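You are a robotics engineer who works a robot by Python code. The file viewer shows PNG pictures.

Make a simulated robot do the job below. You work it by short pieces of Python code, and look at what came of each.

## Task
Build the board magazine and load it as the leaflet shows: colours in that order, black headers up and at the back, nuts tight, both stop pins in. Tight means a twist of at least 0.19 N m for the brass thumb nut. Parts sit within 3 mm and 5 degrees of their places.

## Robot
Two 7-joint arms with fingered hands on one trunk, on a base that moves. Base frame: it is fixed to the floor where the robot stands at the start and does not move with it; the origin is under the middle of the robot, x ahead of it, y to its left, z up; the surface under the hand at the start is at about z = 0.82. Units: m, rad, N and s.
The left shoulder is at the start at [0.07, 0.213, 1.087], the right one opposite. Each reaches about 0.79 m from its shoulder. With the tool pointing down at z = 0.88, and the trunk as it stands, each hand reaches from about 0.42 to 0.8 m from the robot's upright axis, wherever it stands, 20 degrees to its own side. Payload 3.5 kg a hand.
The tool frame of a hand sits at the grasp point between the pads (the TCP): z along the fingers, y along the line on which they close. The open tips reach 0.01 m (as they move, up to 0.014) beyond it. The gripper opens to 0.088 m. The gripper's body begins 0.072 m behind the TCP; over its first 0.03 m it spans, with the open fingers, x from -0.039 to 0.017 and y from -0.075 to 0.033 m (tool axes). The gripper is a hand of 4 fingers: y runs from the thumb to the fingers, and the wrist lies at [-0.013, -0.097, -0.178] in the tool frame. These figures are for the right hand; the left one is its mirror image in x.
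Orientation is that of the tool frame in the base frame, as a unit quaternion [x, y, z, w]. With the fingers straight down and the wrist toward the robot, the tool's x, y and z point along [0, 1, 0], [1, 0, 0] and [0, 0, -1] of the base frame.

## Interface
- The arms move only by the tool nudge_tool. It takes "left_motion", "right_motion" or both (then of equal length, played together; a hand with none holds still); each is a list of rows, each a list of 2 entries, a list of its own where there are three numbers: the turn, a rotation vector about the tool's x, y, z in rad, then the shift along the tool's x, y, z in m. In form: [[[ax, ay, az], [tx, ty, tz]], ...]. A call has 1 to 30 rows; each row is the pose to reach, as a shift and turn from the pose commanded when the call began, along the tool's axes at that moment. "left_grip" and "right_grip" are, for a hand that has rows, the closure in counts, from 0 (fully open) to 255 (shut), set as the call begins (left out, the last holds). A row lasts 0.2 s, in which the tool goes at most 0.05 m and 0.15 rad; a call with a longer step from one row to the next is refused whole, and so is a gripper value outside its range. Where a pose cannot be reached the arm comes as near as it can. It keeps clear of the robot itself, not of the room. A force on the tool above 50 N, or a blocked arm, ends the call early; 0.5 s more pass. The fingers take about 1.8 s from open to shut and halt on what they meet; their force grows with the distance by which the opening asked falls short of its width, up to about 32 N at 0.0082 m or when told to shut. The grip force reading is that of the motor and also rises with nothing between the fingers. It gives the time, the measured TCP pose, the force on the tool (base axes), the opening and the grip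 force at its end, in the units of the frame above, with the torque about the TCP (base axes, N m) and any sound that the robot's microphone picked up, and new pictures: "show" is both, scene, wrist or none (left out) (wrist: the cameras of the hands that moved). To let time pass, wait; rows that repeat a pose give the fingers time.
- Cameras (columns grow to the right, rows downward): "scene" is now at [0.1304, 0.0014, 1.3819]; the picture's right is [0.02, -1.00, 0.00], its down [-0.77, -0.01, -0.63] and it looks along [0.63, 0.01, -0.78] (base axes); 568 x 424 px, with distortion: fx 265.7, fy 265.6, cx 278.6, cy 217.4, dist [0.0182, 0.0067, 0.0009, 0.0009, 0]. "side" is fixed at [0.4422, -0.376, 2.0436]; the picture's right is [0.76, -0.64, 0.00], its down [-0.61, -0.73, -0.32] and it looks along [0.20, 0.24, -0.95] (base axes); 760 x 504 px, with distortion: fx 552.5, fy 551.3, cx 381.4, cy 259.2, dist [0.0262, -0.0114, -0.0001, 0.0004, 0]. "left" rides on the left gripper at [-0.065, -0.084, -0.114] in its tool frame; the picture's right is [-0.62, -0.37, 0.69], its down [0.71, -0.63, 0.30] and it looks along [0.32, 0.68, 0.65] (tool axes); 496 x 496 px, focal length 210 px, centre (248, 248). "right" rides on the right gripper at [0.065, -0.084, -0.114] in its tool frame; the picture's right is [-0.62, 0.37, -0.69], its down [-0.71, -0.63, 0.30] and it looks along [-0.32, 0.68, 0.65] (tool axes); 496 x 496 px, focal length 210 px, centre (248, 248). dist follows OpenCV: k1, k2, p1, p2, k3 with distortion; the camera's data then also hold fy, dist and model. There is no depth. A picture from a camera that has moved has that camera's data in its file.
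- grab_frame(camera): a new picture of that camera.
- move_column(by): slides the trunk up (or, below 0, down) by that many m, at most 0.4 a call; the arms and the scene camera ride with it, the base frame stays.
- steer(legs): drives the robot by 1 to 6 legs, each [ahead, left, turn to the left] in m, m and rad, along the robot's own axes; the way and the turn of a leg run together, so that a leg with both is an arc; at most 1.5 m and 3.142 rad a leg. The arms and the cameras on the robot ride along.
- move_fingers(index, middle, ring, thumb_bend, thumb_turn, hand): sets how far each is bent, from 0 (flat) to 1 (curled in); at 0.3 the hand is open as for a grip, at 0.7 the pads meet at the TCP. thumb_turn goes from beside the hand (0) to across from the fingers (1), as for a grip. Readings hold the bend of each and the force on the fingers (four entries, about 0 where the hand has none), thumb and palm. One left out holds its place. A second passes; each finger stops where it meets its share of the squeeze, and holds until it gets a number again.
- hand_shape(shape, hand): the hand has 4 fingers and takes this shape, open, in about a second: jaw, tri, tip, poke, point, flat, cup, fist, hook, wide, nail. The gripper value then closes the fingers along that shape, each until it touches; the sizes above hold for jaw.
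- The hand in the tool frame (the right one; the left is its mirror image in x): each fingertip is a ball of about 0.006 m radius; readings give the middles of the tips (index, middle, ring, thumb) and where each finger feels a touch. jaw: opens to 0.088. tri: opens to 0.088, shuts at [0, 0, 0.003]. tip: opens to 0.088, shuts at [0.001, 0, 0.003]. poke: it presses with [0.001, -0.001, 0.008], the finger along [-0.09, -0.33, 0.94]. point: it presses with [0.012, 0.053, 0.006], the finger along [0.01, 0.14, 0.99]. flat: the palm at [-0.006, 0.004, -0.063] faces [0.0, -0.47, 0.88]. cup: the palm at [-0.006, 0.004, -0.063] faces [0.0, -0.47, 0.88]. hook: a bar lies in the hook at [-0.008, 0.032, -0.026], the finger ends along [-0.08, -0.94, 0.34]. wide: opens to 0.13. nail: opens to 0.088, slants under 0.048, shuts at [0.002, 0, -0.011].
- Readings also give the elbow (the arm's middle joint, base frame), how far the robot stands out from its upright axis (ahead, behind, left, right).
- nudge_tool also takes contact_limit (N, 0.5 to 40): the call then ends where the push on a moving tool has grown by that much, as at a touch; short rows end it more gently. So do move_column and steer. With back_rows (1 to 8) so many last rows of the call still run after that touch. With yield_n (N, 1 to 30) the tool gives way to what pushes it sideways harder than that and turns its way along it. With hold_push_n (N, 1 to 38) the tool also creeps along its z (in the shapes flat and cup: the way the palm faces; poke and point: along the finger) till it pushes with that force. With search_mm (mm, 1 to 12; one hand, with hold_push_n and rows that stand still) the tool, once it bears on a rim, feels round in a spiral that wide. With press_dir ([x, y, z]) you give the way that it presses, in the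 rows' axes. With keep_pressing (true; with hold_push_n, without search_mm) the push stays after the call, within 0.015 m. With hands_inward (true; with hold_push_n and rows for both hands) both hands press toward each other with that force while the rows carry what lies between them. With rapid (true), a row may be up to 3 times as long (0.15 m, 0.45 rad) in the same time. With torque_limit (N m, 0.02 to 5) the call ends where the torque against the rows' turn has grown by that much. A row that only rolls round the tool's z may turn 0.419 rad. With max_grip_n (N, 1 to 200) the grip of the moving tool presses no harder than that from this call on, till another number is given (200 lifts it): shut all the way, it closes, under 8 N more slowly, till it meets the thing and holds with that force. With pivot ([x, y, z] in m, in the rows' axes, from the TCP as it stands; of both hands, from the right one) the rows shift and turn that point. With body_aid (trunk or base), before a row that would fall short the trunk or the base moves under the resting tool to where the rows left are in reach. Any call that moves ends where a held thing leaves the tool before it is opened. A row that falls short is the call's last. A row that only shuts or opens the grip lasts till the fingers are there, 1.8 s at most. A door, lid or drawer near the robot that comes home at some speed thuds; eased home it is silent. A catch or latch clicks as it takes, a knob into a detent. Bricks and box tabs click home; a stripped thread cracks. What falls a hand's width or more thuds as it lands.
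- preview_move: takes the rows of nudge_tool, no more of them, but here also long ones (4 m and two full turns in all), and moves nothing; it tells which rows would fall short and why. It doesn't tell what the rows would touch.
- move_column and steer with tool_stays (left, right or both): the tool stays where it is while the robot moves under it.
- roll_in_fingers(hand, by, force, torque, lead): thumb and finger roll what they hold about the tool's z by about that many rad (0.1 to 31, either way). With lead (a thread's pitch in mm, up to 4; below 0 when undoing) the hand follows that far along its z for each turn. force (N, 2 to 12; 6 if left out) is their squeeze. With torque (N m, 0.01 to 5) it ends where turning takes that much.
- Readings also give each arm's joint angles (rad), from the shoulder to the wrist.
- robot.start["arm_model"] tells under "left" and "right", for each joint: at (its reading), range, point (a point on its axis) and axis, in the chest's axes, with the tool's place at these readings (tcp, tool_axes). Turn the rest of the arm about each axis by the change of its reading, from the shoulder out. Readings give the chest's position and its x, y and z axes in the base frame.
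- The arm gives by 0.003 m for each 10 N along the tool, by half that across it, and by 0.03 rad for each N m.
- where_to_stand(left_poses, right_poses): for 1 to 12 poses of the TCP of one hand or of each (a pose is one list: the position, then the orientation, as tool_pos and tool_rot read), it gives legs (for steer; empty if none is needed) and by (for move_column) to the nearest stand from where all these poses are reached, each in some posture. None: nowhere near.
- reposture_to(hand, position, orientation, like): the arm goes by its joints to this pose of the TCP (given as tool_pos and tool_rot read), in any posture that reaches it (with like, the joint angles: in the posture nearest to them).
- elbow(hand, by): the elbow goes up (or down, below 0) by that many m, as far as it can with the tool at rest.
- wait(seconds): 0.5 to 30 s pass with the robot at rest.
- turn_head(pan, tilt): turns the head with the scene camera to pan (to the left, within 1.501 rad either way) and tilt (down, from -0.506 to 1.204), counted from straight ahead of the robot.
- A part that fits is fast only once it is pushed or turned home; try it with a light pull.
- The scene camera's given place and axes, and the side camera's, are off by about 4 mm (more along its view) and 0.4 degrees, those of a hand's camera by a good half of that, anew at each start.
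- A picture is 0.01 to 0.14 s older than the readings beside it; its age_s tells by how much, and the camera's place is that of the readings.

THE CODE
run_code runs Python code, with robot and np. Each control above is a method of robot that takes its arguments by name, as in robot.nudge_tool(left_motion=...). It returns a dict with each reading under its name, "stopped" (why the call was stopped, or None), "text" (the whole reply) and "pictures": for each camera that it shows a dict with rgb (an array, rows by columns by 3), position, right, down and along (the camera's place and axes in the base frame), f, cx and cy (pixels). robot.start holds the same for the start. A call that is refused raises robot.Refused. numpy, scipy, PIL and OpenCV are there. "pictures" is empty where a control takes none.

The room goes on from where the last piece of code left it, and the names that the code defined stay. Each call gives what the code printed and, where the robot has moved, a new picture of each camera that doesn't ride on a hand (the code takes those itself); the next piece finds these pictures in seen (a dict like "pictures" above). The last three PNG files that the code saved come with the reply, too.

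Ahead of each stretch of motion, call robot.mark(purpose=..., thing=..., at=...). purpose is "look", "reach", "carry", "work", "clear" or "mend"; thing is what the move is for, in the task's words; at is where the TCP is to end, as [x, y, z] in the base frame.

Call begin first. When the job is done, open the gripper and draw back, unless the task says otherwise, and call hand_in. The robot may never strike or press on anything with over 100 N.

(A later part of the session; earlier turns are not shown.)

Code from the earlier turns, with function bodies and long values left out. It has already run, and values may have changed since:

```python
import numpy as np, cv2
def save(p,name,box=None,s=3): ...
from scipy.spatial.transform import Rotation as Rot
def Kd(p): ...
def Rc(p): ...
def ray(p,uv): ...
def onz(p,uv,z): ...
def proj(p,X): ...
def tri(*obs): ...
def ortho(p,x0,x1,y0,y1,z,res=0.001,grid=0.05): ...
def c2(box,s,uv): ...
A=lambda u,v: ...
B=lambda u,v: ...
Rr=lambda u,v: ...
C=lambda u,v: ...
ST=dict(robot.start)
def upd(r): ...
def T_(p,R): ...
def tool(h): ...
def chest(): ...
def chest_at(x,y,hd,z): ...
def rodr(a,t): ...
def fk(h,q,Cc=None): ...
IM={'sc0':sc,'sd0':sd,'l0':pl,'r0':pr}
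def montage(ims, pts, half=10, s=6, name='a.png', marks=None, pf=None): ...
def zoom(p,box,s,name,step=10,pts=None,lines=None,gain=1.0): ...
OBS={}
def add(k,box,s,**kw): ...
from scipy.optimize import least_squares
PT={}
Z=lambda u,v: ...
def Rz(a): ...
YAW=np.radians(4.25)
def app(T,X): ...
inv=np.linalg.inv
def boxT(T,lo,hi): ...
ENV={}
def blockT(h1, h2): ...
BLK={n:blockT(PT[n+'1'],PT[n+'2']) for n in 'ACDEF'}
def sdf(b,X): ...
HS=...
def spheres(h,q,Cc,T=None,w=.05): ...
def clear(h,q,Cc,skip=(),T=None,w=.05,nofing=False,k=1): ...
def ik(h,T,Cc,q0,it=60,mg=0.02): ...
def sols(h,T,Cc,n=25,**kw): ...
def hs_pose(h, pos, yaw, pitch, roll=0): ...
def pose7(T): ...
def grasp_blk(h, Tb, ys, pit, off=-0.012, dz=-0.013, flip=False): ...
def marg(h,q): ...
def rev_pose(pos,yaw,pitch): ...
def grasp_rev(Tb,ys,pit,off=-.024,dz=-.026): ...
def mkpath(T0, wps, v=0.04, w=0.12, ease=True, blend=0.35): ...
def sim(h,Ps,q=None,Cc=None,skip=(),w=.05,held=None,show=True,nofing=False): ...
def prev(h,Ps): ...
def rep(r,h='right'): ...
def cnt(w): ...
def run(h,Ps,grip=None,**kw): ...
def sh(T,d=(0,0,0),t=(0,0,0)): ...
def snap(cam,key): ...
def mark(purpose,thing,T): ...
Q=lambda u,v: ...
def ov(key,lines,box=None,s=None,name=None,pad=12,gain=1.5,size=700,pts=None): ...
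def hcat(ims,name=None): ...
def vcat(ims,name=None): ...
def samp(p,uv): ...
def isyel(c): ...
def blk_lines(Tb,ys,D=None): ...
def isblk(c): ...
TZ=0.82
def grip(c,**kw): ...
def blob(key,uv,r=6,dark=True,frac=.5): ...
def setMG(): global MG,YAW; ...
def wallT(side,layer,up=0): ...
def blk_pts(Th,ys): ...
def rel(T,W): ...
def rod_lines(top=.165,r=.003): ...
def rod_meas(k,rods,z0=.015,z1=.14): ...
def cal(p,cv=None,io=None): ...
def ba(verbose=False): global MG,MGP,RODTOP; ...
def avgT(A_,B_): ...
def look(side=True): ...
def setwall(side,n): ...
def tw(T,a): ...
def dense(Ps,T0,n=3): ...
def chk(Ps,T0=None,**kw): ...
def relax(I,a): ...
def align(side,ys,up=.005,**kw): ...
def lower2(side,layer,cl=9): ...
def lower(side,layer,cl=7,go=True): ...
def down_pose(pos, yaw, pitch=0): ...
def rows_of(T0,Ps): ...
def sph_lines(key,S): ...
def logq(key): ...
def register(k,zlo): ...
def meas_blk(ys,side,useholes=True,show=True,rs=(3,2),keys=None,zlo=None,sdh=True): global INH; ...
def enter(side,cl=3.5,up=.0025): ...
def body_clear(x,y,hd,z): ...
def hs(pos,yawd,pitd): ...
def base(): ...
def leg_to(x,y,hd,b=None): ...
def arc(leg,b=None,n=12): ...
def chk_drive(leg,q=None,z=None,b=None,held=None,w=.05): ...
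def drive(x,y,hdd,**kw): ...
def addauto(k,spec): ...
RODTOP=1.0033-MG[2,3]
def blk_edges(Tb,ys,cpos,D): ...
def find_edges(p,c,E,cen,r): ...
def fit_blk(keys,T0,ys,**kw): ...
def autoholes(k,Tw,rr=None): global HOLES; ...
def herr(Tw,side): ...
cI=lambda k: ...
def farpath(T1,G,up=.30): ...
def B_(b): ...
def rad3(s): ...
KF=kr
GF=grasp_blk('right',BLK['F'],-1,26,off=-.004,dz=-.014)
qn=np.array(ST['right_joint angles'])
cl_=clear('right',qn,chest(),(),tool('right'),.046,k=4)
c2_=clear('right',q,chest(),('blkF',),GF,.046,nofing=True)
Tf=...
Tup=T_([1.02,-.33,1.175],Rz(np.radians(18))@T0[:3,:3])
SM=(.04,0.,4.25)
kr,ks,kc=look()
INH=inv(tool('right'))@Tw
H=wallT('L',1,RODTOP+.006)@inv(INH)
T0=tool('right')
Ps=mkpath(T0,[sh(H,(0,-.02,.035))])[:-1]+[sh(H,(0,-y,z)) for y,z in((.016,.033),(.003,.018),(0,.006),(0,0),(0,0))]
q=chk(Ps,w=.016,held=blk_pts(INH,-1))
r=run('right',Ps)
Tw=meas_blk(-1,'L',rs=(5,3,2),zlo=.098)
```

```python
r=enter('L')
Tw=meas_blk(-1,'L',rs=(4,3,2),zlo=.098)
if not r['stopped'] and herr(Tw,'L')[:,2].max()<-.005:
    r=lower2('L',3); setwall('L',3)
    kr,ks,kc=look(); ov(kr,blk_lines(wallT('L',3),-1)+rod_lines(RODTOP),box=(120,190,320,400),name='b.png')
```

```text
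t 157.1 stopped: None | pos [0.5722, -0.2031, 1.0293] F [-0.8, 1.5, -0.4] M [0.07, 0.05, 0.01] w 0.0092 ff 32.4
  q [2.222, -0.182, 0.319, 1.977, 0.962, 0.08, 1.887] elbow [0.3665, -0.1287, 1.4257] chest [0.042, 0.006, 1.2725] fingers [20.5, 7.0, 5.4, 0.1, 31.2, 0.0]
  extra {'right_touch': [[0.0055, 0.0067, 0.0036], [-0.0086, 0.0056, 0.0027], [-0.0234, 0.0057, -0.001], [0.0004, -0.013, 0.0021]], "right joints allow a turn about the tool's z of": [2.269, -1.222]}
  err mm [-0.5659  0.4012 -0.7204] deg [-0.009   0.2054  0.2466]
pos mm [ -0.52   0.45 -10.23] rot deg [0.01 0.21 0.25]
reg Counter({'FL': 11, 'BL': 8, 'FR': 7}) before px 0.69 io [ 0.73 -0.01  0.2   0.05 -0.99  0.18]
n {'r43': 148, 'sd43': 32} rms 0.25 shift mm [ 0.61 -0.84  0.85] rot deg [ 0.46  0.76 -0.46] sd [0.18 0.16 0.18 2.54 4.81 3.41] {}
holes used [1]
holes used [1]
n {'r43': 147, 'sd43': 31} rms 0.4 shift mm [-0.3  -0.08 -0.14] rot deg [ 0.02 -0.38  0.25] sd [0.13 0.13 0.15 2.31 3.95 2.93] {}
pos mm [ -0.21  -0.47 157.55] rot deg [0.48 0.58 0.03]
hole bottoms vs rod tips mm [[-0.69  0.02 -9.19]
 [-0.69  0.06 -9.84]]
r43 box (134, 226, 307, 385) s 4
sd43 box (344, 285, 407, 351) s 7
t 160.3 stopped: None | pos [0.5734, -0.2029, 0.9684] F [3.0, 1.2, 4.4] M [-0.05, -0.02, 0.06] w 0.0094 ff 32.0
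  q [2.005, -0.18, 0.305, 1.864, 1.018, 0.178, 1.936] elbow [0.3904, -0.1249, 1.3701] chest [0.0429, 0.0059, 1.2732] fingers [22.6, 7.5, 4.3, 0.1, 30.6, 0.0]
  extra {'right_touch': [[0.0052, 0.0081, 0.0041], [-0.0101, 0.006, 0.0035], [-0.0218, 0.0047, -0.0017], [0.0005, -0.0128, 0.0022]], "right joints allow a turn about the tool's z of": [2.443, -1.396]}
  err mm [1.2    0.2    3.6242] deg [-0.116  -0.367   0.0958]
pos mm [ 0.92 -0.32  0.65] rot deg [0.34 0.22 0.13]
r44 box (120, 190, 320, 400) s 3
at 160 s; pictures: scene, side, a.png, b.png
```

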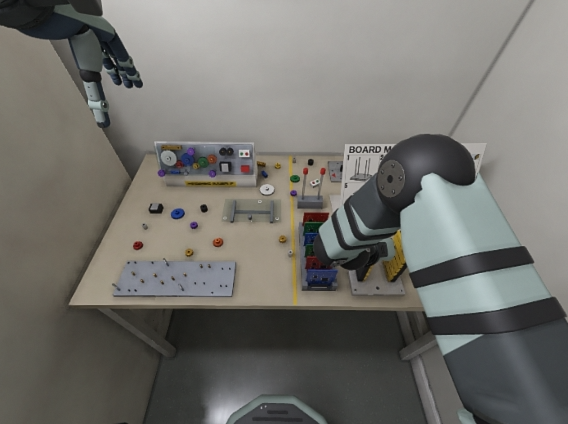

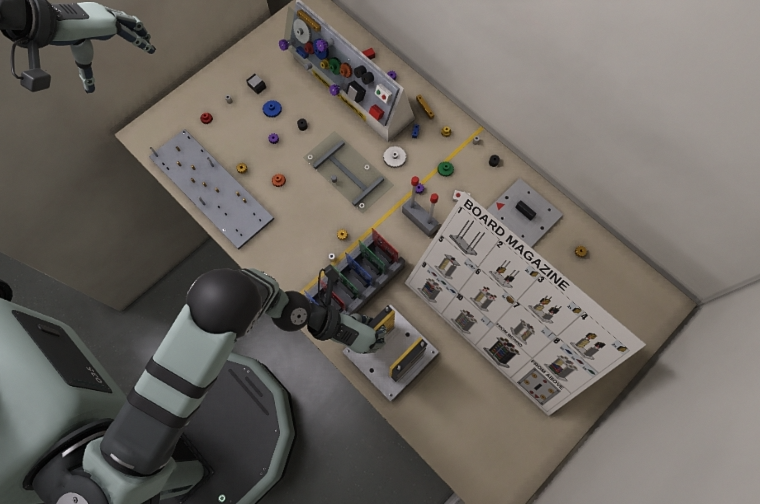

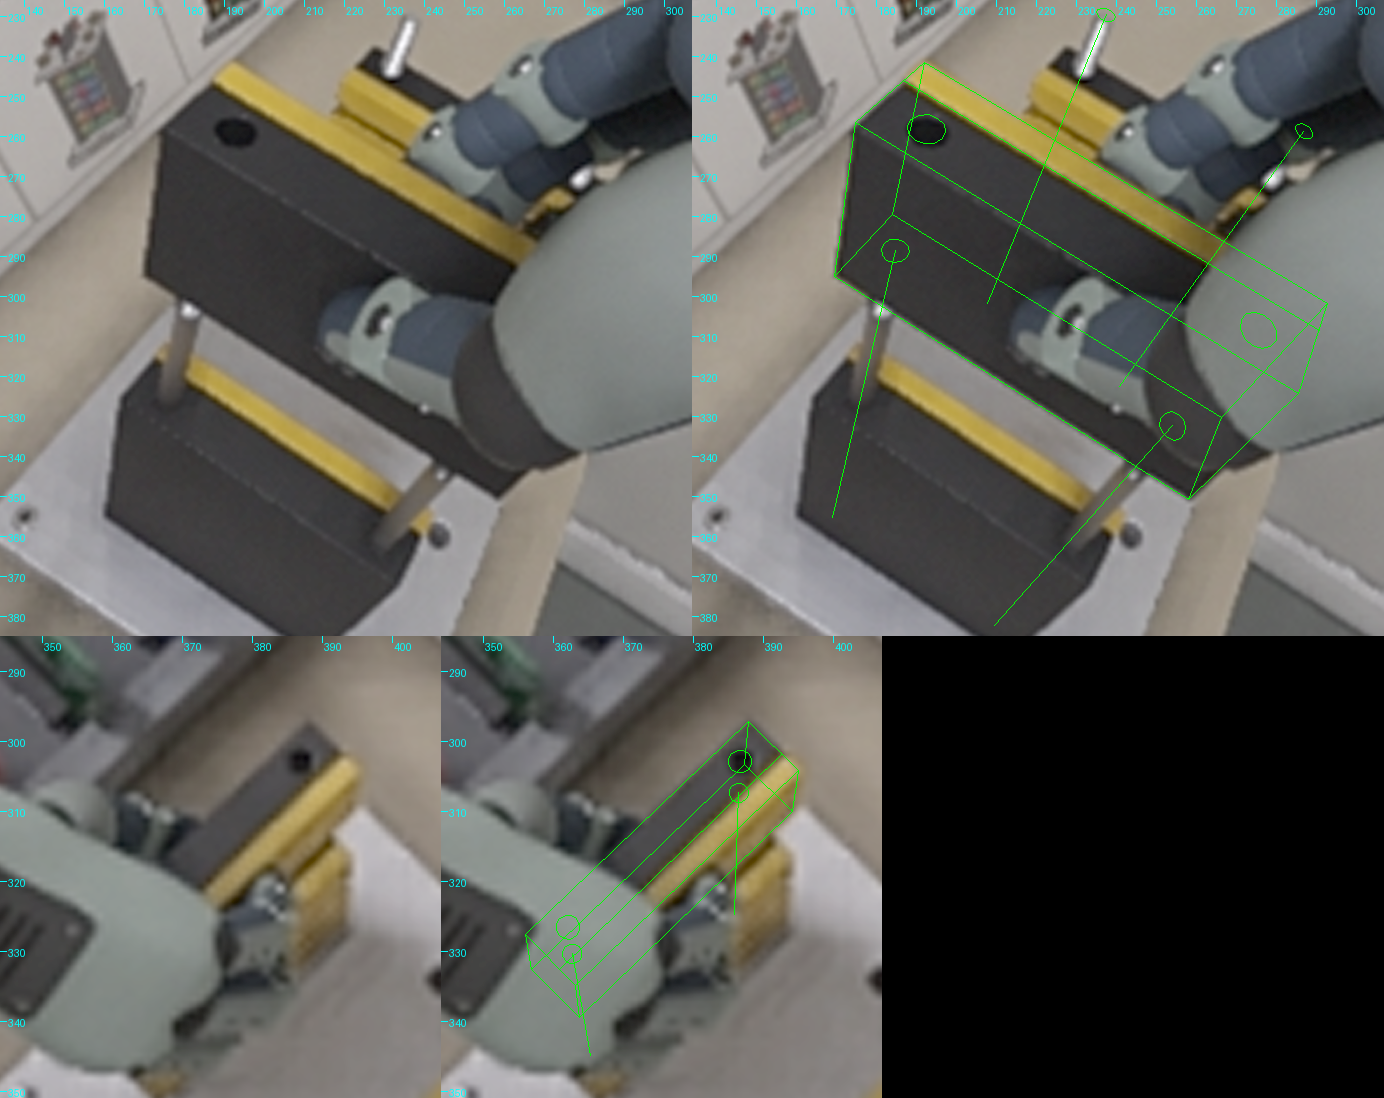

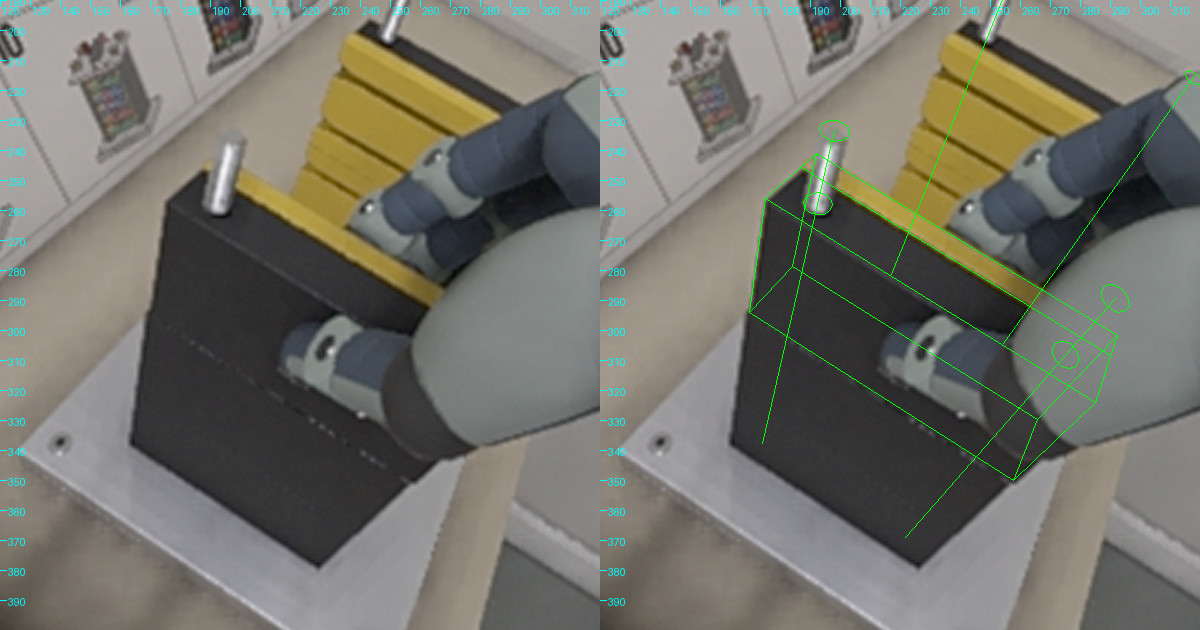

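```python
o=[]
for k in('sd0','sc29','sc38','r38','l0','sc32'):
    u=proj(cal(IM[k]),app(T_([1.035,-.198,TZ],Rz(YAW)),[[x,y,z] for x in(-.06,.06) for y in(-.07,.07) for z in(0,.03)]))
    b=(int(max(0,u[:,0].min()-4)),int(max(0,u[:,1].min()-4)),int(min(IM[k]['rgb'].shape[1],u[:,0].max()+4)),int(min(IM[k]['rgb'].shape[0],u[:,1].max()+4))); s=int(640/max(b[2]-b[0],b[3]-b[1])); print(k,b,s)
    o.append(zoom(IM[k],b,s,None,gain=1.5))
hcat(o[:2],'a.png'); hcat(o[2:4],'b.png'); hcat(o[4:],'c.png'); print([i.size for i in o])
```

```text
sd0 (480, 169, 569, 253) 7
sc29 (519, 281, 568, 366) 7
sc38 (399, 258, 477, 332) 8
r38 (0, 431, 175, 496) 3
l0 (312, 53, 384, 115) 8
sc32 (324, 154, 372, 188) 13
[(623, 588), (343, 595), (624, 592), (525, 195), (576, 496), (624, 442)]
at 160 s; pictures: a.png, b.png, c.png
```

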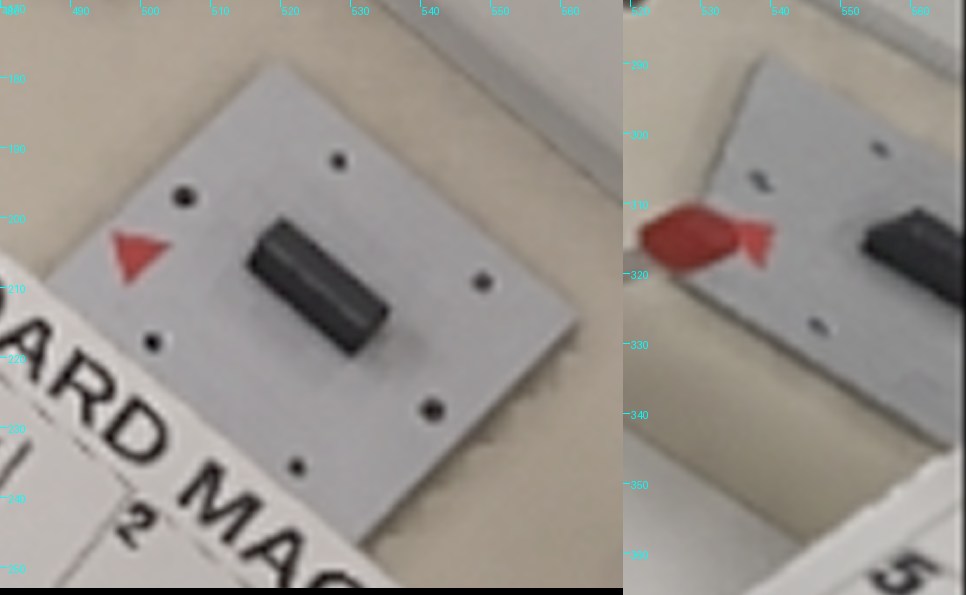

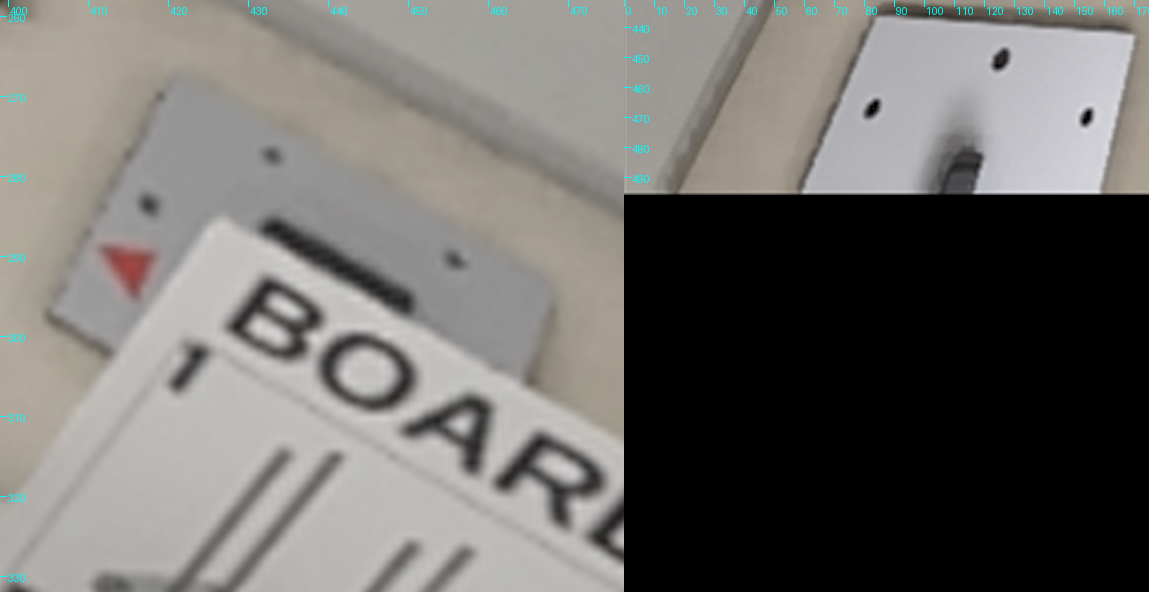

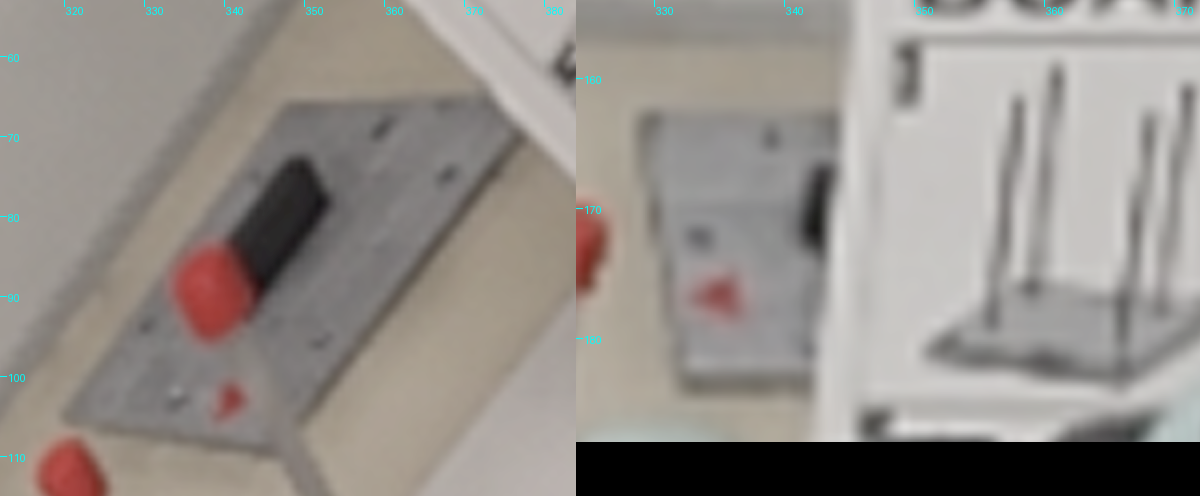

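```python
PH={'FL':(-.032,.048),'BL':(.032,.048),'FR':(-.032,-.048),'BR':(.032,-.048),'F':(-.0605,0),'B':(.0505,0)}
def fit_pts(obs,model,T0,dof=range(6),prior=None,sig=.3):
    dof=list(dof); cs={k:cal(IM[k]) for k,n in obs}
    def mk(x):
        v=np.zeros(6); v[dof]=x; return T0@T_(v[:3],Rot.from_rotvec(v[3:]).as_matrix())
    def f(x):
        T=mk(x); o=[(proj(cs[k],app(T,model[n]))[0]-uv)/sig for (k,n),uv in obs.items()]
        if prior is not None: o.append(x/np.array(prior)[dof])
        return np.concatenate(o)
    s=least_squares(f,np.zeros(len(dof)),loss='soft_l1',x_scale=.001)
    print('res px',{k[0]+k[1]:tuple(np.round(s.fun[2*i:2*i+2]*sig,1).tolist()) for i,k in enumerate(obs)},'sd',(np.sqrt(np.diag(np.linalg.inv(s.jac.T@s.jac)))*1000).round(2)); return mk(s.x)
PM={n:[*v,0] for n,v in PH.items()}
TP=T_([1.035,-.2015,.826],Rz(np.radians(-85.7)))
ob={}
for k,ns,r_ in(('sd0',PH,3.2),('sc38',['F','FL','BL'],2.6),('sc29',['F','FL','FR'],2.8),('r38',['B','BL','BR'],7)):
    for n in ns: ob[(k,n)]=blob(k,proj(cal(IM[k]),app(TP,PM[n]))[0],r_)
TP=fit_pts(ob,PM,TP,(0,1,2,5)); print(TP[:3,3],np.degrees(np.arctan2(TP[1,0],TP[0,0])))
def box_lines(T,lo,hi):
    (a,b,c),(d,e,f)=lo,hi
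    return [app(T,l) for l in [[[a,b,z],[d,b,z],[d,e,z],[a,e,z],[a,b,z]] for z in(c,f)]+[[[x,y,c],[x,y,f]] for x in(a,d) for y in(b,e)]]
def circ(T,c,r): return app(T,[[c[0]+r*np.cos(a),c[1]+r*np.sin(a),c[2] if len(c)>2 else 0] for a in np.linspace(0,6.283,17)])
HD=([-.02,-.005,0],[.02,.005,.022]); PL=([-.072,-.059,-.005],[.062,.059,0])
def plate_lines(T): return box_lines(T,*PL)+box_lines(T,*HD)+[circ(T,v,.0032 if len(n)>1 else .004) for n,v in PH.items()]
Ls=plate_lines(TP)
vcat([ov('sd0',Ls,box=(480,169,569,253)),ov('l0',Ls,box=(312,53,384,115),size=600),ov('r38',Ls,box=(50,425,180,496))],'a.png')
```

```text
res px {'sd0FL': (0.2, 0.0), 'sd0BL': (0.2, 0.0), 'sd0FR': (0.4, 0.1), 'sd0BR': (0.3, 0.1), 'sd0F': (0.2, 0.1), 'sd0B': (0.2, -0.0), 'sc38F': (0.1, -0.0), 'sc38FL': (0.0, -0.0), 'sc38BL': (0.0, -0.3), 'sc29F': (-0.3, -0.1), 'sc29FL': (-0.2, -0.3), 'sc29FR': (-0.2, -0.2), 'r38B': (0.2, 0.2), 'r38BL': (0.3, 0.2), 'r38BR': (0.2, -0.1)} sd [0.16 0.31 0.58 3.33]
[ 1.0368 -0.2037  0.8263] -85.62317575738093
sd0 box (480, 169, 569, 253) s 7
l0 box (312, 53, 384, 115) s 8
r38 box (50, 425, 180, 496) s 5
at 160 s; pictures: a.png
```

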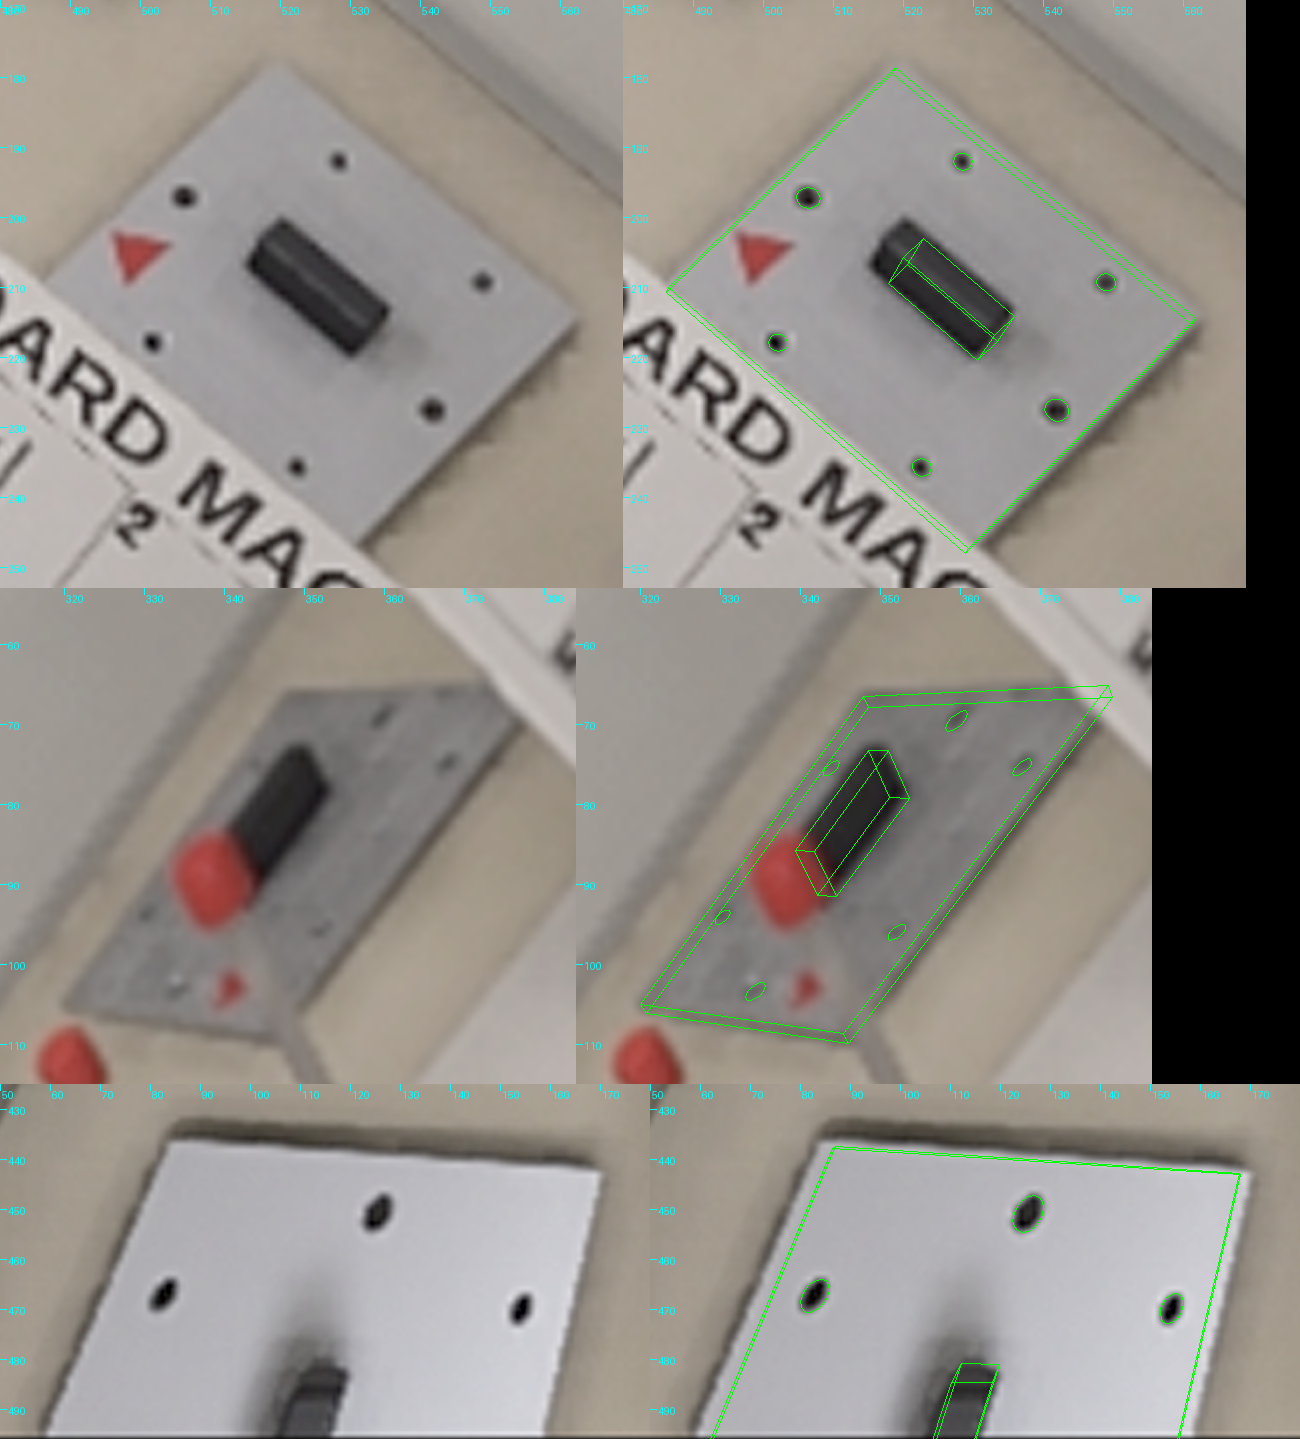

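```python
HD=([-.027,-.006,0],[.018,.006,.021]); PL=([-.072,-.061,-.006],[.063,.061,0])
ENV['plate']=boxT(TP,*PL); ENV['handle']=boxT(TP,*HD)
def grasp_plate(T,pit=0,off=-.0065,z=.0125):
    # index toward the plate's front (-x)
    return hs_pose('right',app(T,[off,0,z]),np.arctan2(-T[1,0],-T[0,0]),np.radians(pit))
for st in[(.40,-.15,42),(.38,-.05,30),(.38,0,25),(.36,.0,35),(.40,.05,15)]:
    Cs=chest_at(*rad3(st),1.272); print(st,body_clear(*rad3(st),1.272))
    for pit in(0,-12):
        G=grasp_plate(TP,pit); out=[]
        for q3 in(-.7,0,.6):
            q,e=ik('right',G,Cs,[1.7,.4,q3,1.4,.2,-.2,.4],100); out.append((round(e,3),clear('right',q,Cs,('plate','handle'),G,.04,nofing=True),q.round(1).tolist()))
        print('   ',pit,out)
```

```text
(0.4, -0.15, 42) [(0.164, 'head', 'upper'), ('col', 0.041)]
    0 [(np.float64(0.0), (0.028, 'leaflet', 'fore'), [1.7, 0.3, -0.4, 1.7, -0.1, 0.6, 0.4]), (np.float64(0.0), (0.029, 'leaflet', 'fore'), [1.8, 0.5, -0.2, 1.7, 0.0, 0.5, 0.1]), (np.float64(0.0), (0.03, 'leaflet', 'fore'), [1.8, 0.8, 0.1, 1.7, 0.2, 0.6, -0.1])]
    -12 [(np.float64(0.0), (0.015, 'leaflet', 'fore'), [1.7, 0.1, -0.4, 1.7, 0.1, 0.4, 0.5]), (np.float64(0.0), (0.022, 'leaflet', 'fore'), [1.8, 0.3, -0.2, 1.7, 0.3, 0.5, 0.3]), (np.float64(0.0), (0.028, 'leaflet', 'fore'), [1.8, 0.6, 0.1, 1.7, 0.4, 0.5, 0.1])]
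(0.38, -0.05, 30) [(0.164, 'head', 'upper'), ('col', 0.075)]
    0 [(np.float64(0.0), (0.018, 'leaflet', 'fore'), [1.7, 0.3, -0.4, 1.5, -0.3, 0.4, 0.2]), (np.float64(0.0), (0.017, 'leaflet', 'fore'), [1.8, 0.5, -0.2, 1.5, -0.1, 0.4, -0.0]), (np.float64(0.0), (0.014, 'leaflet', 'fore'), [1.8, 0.7, 0.1, 1.5, 0.0, 0.4, -0.3])]
    -12 [(np.float64(0.0), (0.012, 'leaflet', 'fore'), [1.7, 0.1, -0.4, 1.5, -0.0, 0.4, 0.3]), (np.float64(0.0), (0.016, 'leaflet', 'fore'), [1.7, 0.3, -0.2, 1.5, 0.1, 0.4, 0.1]), (np.float64(0.0), (0.018, 'leaflet', 'fore'), [1.8, 0.5, 0.1, 1.5, 0.3, 0.4, -0.2])]
(0.38, 0, 25) [(0.164, 'head', 'upper'), ('col', 0.08)]
    0 [(np.float64(0.0), (0.014, 'leaflet', 'fore'), [1.7, 0.3, -0.4, 1.4, -0.3, 0.4, 0.1]), (np.float64(0.0), (0.011, 'leaflet', 'fore'), [1.7, 0.5, -0.2, 1.4, -0.2, 0.3, -0.1]), (np.float64(0.0), (0.007, 'leaflet', 'fore'), [1.7, 0.7, 0.1, 1.4, -0.0, 0.3, -0.4])]
    -12 [(np.float64(0.0), (0.011, 'leaflet', 'fore'), [1.7, 0.2, -0.4, 1.4, -0.1, 0.4, 0.2]), (np.float64(0.0), (0.013, 'leaflet', 'fore'), [1.7, 0.3, -0.2, 1.4, 0.0, 0.4, -0.0]), (np.float64(0.0), (0.014, 'leaflet', 'fore'), [1.7, 0.5, 0.0, 1.4, 0.2, 0.4, -0.3])]
(0.36, 0.0, 35) [(0.162, 'wallL', 'finger'), ('col', 0.082)]
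    0 [(np.float64(0.0), (0.016, 'leaflet', 'fore'), [1.7, 0.5, -0.5, 1.4, -0.4, 0.4, 0.1]), (np.float64(0.0), (0.012, 'leaflet', 'fore'), [1.8, 0.7, -0.3, 1.4, -0.3, 0.3, -0.2]), (np.float64(0.0), (0.005, 'leaflet', 'fore'), [1.8, 1.0, 0.0, 1.4, -0.1, 0.3, -0.5])]
    -12 [(np.float64(0.0), (0.015, 'leaflet', 'fore'), [1.6, 0.4, -0.5, 1.5, -0.2, 0.4, 0.2]), (np.float64(0.0), (0.016, 'leaflet', 'fore'), [1.7, 0.5, -0.3, 1.5, -0.0, 0.4, -0.0]), (np.float64(0.0), (0.015, 'leaflet', 'fore'), [1.8, 0.8, -0.0, 1.5, 0.1, 0.4, -0.4])]
(0.4, 0.05, 15) [(0.164, 'head', 'upper'), ('col', 0.073)]
    0 [(np.float64(0.0), (0.009, 'leaflet', 'fore'), [1.7, 0.2, -0.4, 1.3, -0.4, 0.3, 0.0]), (np.float64(0.0), (0.005, 'leaflet', 'fore'), [1.7, 0.4, -0.2, 1.3, -0.2, 0.3, -0.2]), (np.float64(0.0), (0.001, 'leaflet', 'fore'), [1.7, 0.6, 0.1, 1.3, -0.1, 0.2, -0.4])]
    -12 [(np.float64(0.0), (0.009, 'leaflet', 'fore'), [1.6, 0.1, -0.4, 1.4, -0.1, 0.3, 0.1]), (np.float64(0.0), (0.01, 'leaflet', 'fore'), [1.7, 0.2, -0.2, 1.4, -0.0, 0.3, -0.1]), (np.float64(0.0), (0.009, 'leaflet', 'fore'), [1.7, 0.4, 0.1, 1.4, 0.1, 0.3, -0.3])]
at 160 s; pictures: none, as the robot has not moved
```

```python
import inspect
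print(list(ENV.keys()))
print(ST.keys())
print(tool('right'))
print(base())
```

```text
['table', 'wallB', 'wallR', 'wallL', 'rack', 'brd1', 'brd2', 'brd3', 'brd4', 'brd5', 'brd6', 'pinblk', 'pin1', 'pin2', 'leaflet', 'leafstand', 'sample', 'gearplate', 'base', 'rodFL', 'rodBL', 'rodFR', 'rodBR', 'stackR', 'stackL', 'plate', 'handle']
dict_keys(['stopped', 'text', 'time', 'left_tool_pos', 'left_tool_rot', 'left_wrist_force', 'left_wrist_torque', 'left_gripper_width', 'left_finger_force', 'left_shape', 'left_bend', 'left_finger forces', 'left_fingertips', 'left_joint angles', 'left_elbow', 'right_tool_pos', 'right_tool_rot', 'right_wrist_force', 'right_wrist_torque', 'right_gripper_width', 'right_finger_force', 'right_shape', 'right_bend', 'right_finger forces', 'right_fingertips', 'right_joint angles', 'right_elbow', 'trunk travel left (down, up)', 'robot x, y, heading', 'stands out', 'chest position', 'chest axes', 'head pan, tilt', 'pictures', 'arm_model', "right joints allow a turn about the tool's z of", 'left_mean force', 'right_mean force', 'right_touch', 'stopped in row 11 (right hand)', 'stopped in row 5 (right hand)', 'stopped in row 6 (right hand)'])
[[ 0.8544  0.1365  0.5014  0.5734]
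 [ 0.1561 -0.9877  0.0028 -0.2029]
 [ 0.4957  0.0759 -0.8652  0.9684]
 [ 0.      0.      0.      1.    ]]
[0.0393 0.0037 0.06  ]
at 160 s; pictures: none, as the robot has not moved
```

```python
ks_=look()
print(ks_)
from PIL import Image
for k,nm in zip(ks_,['r','s','c']):
    Image.fromarray(IM[k]['rgb']).save(f'/tmp/{nm}.png') if False else None
import os; print(os.getcwd())
for k,nm in zip(ks_,['r','s','c']):
    Image.fromarray(IM[k]['rgb']).save(f'{nm}.png')
print(ST['text'][:2500])
print({k:v for k,v in PT.items()})
print(PH,PM,PL,HD)
```

```text
('r45', 'sd45', 'sc45')
/workdir/runs/start0
time: 160.3
left_tool_pos: [0.4818, 0.2438, 1.393]
left_tool_rot: [0.685, 0.729, -0.002, 0.0]
left_wrist_force: [-0.4, 0.6, 0.4]
left_wrist_torque: [0.0, 0.0, 0.0]
left_gripper_width: 0.0876
left_finger_force: 0.1
left_shape: jaw
left_bend: [0.3, 0.3, 0.3, 0.3, 0.97]
left_finger forces: [0.0, 0.1, 0.1, 0.0, 0.0, 0.0]
left_fingertips: [[-0.005, 0.0491, 0.0022], [0.0085, 0.0495, 0.0026], [0.0227, 0.0501, 0.0008], [-0.0002, -0.0498, 0.0003]]
left_joint angles: [2.967, 0.527, 0.864, 1.656, 1.244, -0.604, -0.571]
left_elbow: [0.1525, 0.3551, 1.5293]
right_tool_pos: [0.5734, -0.2029, 0.9684]
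right_tool_rot: [0.963, 0.076, 0.259, 0.019]
right_wrist_force: [3.0, 1.2, 4.4]
right_wrist_torque: [-0.05, -0.02, 0.06]
right_gripper_width: 0.0094
right_finger_force: 32.0
right_shape: jaw
right_bend: [0.66, 0.67, 0.69, 0.6, 1.0]
right_finger forces: [22.6, 7.5, 4.3, 0.1, 30.6, 0.0]
right_fingertips: [[0.0053, 0.0102, 0.0042], [-0.0113, 0.0089, 0.0028], [-0.0231, 0.0096, -0.0005], [0.0007, -0.0161, 0.0014]]
right_touch: [[0.0052, 0.0081, 0.0041], [-0.0101, 0.006, 0.0035], [-0.0218, 0.0047, -0.0017], [0.0005, -0.0128, 0.0022]]
right_joint angles: [2.005, -0.18, 0.305, 1.864, 1.018, 0.178, 1.936]
right_elbow: [0.3904, -0.1249, 1.3701]
right joints allow a turn about the tool's z of: [2.443, -1.396]
trunk travel left (down, up): [-0.836, 0.004]
robot x, y, heading: [0.0393, 0.0037, 0.06]
stands out: [0.535, 0.265, 0.422, 0.284]
chest position: [0.0429, 0.0059, 1.2732]
chest axes: [[0.9981, 0.0614, -0.0025], [-0.0614, 0.9981, -0.0013], [0.0024, 0.0014, 1.0]]
head pan, tilt: [0.016, 0.885]
{'p1': array([0.5422, 0.2142, 0.8328]), 'p2': array([0.5432, 0.1919, 0.8346]), 'p3': array([0.4863, 0.207 , 0.8338]), 'p4': array([0.4872, 0.1907, 0.8341]), 'p5': array([0.489 , 0.2832, 0.8339]), 'p6': array([0.4907, 0.2572, 0.8336]), 'p7': array([0.4521, 0.4646, 0.8344]), 'p8': array([0.4534, 0.4468, 0.8344]), 'p9': array([0.5447, 0.4335, 0.8345]), 'w1': array([0.7369, 0.2471, 0.8362]), 'w2': array([0.825 , 0.135 , 0.8361]), 'w3': array([0.7502, 0.0643, 0.8367]), 'N1': array([0.669 , 0.0389, 0.8345]), 'N2': array([0.5917, 0.3335, 0.8351]), 'sp1': array([0.6144, 0.0097, 0.8408]), 'og': array([0.6414, 0.2515, 0.8386]), 'pu1': array([0.7002, 0.3493, 0.8353]), 'sp2': array([0.682 , 0.5152, 0.8404]), 'rg': array([0.6072, 0.5078, 0.8399]), 'wg': array([0.8995, 0.1161, 0.8372]), 'pu2': array([0.8856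, 0.0122, 0.8349]), 'A1': array([0.5102, 0.0458, 0.8693]), 'A2': array([0.5674, 0.0733, 0.8714]), 'B1': array([0.6701, 0.1614, 0.8694]), 'B2': array([0.6487, 0.101 , 0.8677]), 'C1': array([0.6139, 0.3969, 0.8675]), 'sBL': array([ 0.6351, -0.1743,  0.8365]), 'sFL': array([ 0.5057, -0.184 ,  0.8367]), 'sFR': array([ 0.5152, -0.3154,  0.8364]), 'hF': array([ 0.5175, -0.2487,  0.8357]), 'fBL': array([ 0.6064, -0.194 ,  0.8362]), 'fFL': array([ 0.5424, -0.1988,  0.8362]), 'fBR': array([ 0.6135, -0.2897,  0.8362]), 'fFR': array([ 0.5495, -0.2945,  0.8362]), 'tBL': array([ 0.6064, -0.194 ,  1.0017]), 'tFL': array([ 0.5424, -0.1988,  1.0017]), 'tBR': array([ 0.6135, -0.2897,  1.0017]), 'tFR': array([ 0.5495, -0.2945,  1.0017]), 'pin1': array([ 0.8323, -0.0216,  0.9901]), 'pin2': array([ 0.8363, -0.0778,  0.9903]), 'pf1': array([ 0.8331, -0.023 ,  0.8609]), 'pf2': array([ 0.8367, -0.0784,  0.861 ]), 'tri': array([ 1.0049, -0.1479,  0.8275]), 'rb': array([ 0.9441, -0.0643,  0.835 ]), 'b6L': array([ 0.7097, -0.0253,  0.9244]), 'b6R': array([ 0.7147, -0.1026,  0.9256]), 'b5L': array([ 0.6704, -0.0284,  0.9239]), 'b5R': array([ 0.675 , -0.1056,  0.9256]), 'b4L': array([ 0.6307, -0.0314,  0.9247]), 'b4R': array([ 0.6356, -0.1095,  0.9259]), 'b3L': array([ 0.5909, -0.0335,  0.9244]), 'b3R': array([ 0.5961, -0.1123,  0.9258]), 'b2L': array([ 0.551 , -0.0365,  0.9245]), 'b2R': array([ 0.5582, -0.1148,  0.9226]), 'b1L': array([ 0.5105, -0.0396,  0.9252]), 'b1R': array([ 0.5171, -0.1185,  0.9229]), 'sBR': array([ 0.6449, -0.3055,  0.8364]), 'hB': array([ 0.6284, -0.2405,  0.8358]), 'F1': array([ 1.0455, -0.432 ,  0.87  ]), 'F2': array([ 1.1114, -0.4488,  0.87  ]), 'E1': array([ 0.6032, -0.538 ,  0.87  ]), 'E2': array([ 0.6669, -0.5262,  0.87  ]), 'D1': array([ 0.5517, -0.4796,  0.87  ]), 'D2':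 array([ 0.5762, -0.4182,  0.87  ]), 'N3': array([ 1.0618, -0.3502,  0.836 ]), 'pF': array([ 1.0298, -0.1409,  0.829 ]), 'pB': array([ 1.0381, -0.2515,  0.829 ]), 'pr1': array([ 1.0799, -0.1659,  0.829 ]), 'pr2': array([ 1.0844, -0.2296,  0.829 ]), 'pr3': array([ 0.9837, -0.173 ,  0.829 ]), 'pr4': array([ 0.9889, -0.2368,  0.829 ]), 'pc1': array([ 1.0905, -0.1265,  0.829 ]), 'pc2': array([ 1.0992, -0.2604,  0.829 ]), 'lTL': array([ 0.8567, -0.1279,  1.08  ]), 'lTR': array([ 0.895 , -0.5469,  1.08  ]), 'lBL': array([ 0.704 , -0.1432,  0.828 ]), 'lBR': array([ 0.7432, -0.5615,  0.828 ]), 'wallback1': array([ 1.1271, -0.0323,  0.825 ]), 'wallback2': array([ 1.1679, -0.5017,  0.825 ]), 'wallR': array([ 0.6748, -0.6436,  0.825 ]), 'wallR2': array([ 1.0323, -0.6178,  0.825 ]), 'C2': array([0.6767, 0.401 , 0.87  ]), 'N4': array([ 0.9799, -0.3636,  0.8345])}
{'FL': (-0.032, 0.048), 'BL': (0.032, 0.048), 'FR': (-0.032, -0.048), 'BR': (0.032, -0.048), 'F': (-0.0605, 0), 'B': (0.0505, 0)} {'FL': [-0.032, 0.048, 0], 'BL': [0.032, 0.048, 0], 'FR': [-0.032, -0.048, 0], 'BR': [0.032, -0.048, 0], 'F': [-0.0605, 0, 0], 'B': [0.0505, 0, 0]} ([-0.072, -0.061, -0.006], [0.063, 0.061, 0]) ([-0.027, -0.006, 0], [0.018, 0.006, 0.021])
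at 160 s; pictures: r.png, s.png, c.png
```

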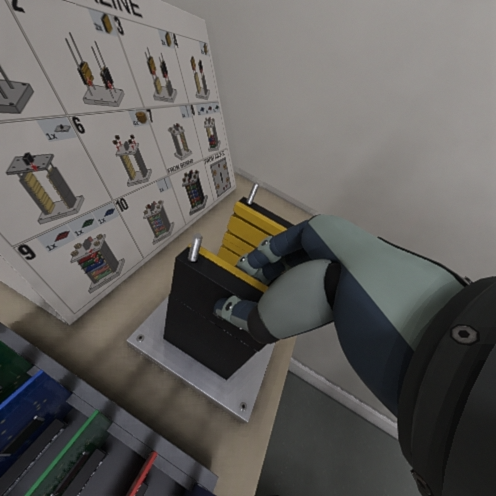

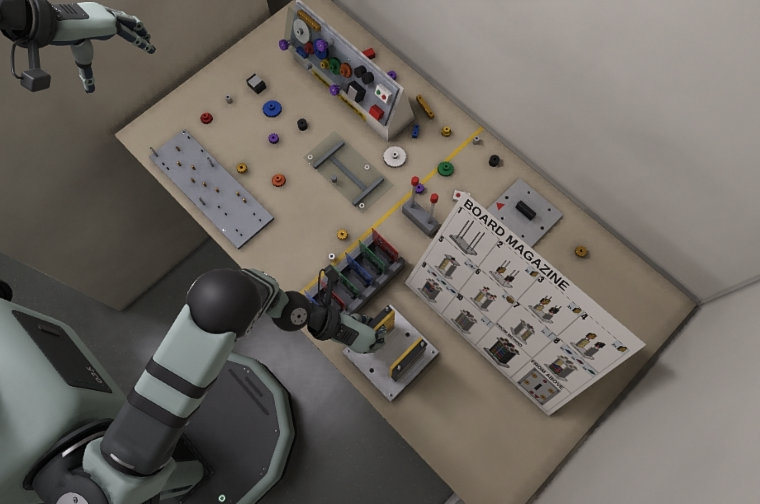

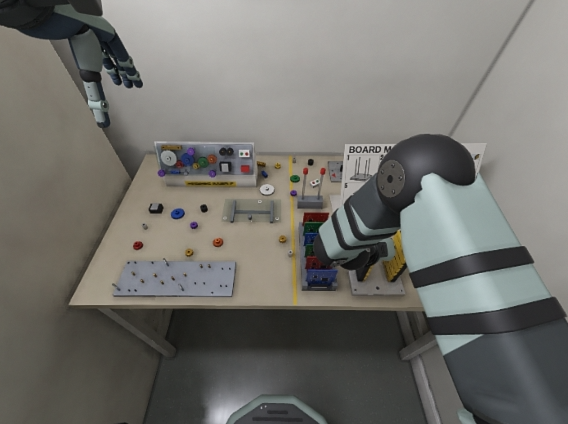

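```python
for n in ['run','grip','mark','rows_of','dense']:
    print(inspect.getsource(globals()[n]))
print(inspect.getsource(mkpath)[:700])
print(HS)
for n,b in ENV.items():
    Tb=inv(b[0]); print(n,Tb[:3,3].round(3),(b[1]).round(3),np.degrees(Rot.from_matrix(Tb[:3,:3]).as_rotvec()).round(1))
print(list(IM.keys()))
```

```text
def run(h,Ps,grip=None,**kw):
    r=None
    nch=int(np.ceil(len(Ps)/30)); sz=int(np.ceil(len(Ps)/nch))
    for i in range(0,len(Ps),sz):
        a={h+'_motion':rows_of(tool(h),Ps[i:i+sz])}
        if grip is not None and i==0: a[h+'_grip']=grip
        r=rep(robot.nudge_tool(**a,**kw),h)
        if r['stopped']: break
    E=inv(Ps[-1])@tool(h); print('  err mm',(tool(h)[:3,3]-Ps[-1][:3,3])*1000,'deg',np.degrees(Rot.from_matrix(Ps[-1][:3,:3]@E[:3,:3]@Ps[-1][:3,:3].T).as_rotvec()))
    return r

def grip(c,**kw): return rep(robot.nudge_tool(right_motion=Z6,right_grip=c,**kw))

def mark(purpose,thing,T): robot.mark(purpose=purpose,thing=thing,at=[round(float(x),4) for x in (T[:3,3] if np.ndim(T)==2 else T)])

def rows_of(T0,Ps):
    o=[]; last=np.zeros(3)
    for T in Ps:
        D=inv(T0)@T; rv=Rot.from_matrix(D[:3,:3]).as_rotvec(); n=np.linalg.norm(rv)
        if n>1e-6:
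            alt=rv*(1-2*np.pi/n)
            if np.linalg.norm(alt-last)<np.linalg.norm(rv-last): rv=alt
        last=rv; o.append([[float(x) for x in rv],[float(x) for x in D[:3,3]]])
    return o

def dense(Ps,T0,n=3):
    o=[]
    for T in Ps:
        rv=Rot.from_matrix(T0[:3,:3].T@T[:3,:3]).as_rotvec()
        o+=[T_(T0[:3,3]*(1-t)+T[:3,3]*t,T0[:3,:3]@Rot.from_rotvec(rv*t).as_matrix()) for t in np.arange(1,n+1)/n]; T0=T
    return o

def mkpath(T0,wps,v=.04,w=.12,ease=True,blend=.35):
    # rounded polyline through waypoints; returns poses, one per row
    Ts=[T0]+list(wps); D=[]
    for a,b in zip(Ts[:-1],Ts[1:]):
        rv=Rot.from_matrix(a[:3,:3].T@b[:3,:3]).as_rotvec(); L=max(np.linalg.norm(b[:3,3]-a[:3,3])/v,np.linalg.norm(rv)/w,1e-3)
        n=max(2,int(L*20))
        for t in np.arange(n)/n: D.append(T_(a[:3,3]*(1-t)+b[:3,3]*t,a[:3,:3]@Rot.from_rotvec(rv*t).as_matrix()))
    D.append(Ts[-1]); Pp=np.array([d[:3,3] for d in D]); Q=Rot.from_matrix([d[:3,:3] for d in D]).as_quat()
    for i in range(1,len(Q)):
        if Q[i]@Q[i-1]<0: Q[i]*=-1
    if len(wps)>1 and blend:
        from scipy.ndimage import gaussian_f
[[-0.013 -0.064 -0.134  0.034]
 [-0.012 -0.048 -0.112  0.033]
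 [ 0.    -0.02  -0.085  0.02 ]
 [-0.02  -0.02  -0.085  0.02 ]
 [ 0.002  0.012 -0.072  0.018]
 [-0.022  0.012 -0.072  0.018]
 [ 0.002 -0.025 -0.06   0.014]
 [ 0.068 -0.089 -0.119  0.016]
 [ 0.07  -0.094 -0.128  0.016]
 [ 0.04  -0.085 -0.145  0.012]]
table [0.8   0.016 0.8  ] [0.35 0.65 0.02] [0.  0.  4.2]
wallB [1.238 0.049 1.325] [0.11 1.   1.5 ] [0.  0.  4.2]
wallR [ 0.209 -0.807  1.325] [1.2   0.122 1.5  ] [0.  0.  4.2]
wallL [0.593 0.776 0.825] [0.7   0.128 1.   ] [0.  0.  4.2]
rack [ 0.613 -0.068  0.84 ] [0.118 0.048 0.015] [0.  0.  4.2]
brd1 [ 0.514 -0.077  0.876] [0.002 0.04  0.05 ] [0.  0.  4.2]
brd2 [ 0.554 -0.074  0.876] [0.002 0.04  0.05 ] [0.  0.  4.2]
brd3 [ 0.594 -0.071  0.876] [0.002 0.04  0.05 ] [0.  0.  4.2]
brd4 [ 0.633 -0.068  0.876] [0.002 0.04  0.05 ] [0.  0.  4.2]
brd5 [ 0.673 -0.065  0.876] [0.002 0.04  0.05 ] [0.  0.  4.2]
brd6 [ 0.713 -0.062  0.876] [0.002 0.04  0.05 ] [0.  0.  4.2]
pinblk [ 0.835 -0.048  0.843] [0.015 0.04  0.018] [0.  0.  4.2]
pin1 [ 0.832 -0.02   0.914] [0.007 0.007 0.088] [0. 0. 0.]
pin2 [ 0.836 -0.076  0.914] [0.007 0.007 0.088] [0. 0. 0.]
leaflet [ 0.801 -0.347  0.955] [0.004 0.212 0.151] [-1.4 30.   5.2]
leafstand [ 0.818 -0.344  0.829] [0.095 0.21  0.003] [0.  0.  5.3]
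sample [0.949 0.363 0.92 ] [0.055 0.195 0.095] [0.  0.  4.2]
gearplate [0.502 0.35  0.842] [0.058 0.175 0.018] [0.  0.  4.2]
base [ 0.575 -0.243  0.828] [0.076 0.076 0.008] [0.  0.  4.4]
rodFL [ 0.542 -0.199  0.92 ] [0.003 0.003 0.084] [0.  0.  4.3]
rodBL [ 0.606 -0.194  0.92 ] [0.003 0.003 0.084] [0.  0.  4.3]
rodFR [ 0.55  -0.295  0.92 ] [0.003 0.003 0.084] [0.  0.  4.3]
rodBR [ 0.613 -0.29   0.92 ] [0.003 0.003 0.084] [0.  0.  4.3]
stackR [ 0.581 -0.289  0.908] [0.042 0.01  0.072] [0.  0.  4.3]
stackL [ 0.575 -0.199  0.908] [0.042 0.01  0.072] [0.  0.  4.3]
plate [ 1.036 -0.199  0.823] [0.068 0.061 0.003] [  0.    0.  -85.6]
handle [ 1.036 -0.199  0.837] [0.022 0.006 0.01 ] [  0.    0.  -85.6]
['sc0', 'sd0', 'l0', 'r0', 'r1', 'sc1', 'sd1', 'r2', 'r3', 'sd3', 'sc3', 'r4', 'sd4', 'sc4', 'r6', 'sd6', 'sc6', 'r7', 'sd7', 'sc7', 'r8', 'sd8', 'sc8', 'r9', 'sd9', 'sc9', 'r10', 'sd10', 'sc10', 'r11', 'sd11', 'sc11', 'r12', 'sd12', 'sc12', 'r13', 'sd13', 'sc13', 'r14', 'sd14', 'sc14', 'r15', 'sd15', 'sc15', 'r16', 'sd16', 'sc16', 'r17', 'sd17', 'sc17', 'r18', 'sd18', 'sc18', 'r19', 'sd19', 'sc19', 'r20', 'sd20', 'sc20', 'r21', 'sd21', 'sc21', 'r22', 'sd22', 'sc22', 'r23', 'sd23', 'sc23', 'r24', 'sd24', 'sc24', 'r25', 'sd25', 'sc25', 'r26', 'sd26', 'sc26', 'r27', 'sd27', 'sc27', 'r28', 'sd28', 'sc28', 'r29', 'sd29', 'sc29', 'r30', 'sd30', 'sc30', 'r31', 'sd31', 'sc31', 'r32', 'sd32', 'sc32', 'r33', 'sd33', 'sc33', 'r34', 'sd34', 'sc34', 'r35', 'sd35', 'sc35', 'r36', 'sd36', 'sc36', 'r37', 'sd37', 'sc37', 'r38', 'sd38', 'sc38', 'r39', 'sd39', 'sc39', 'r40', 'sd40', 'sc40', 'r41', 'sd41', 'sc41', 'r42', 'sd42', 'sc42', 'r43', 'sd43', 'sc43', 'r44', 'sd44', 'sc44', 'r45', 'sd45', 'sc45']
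at 160 s; pictures: none, as the robot has not moved
```

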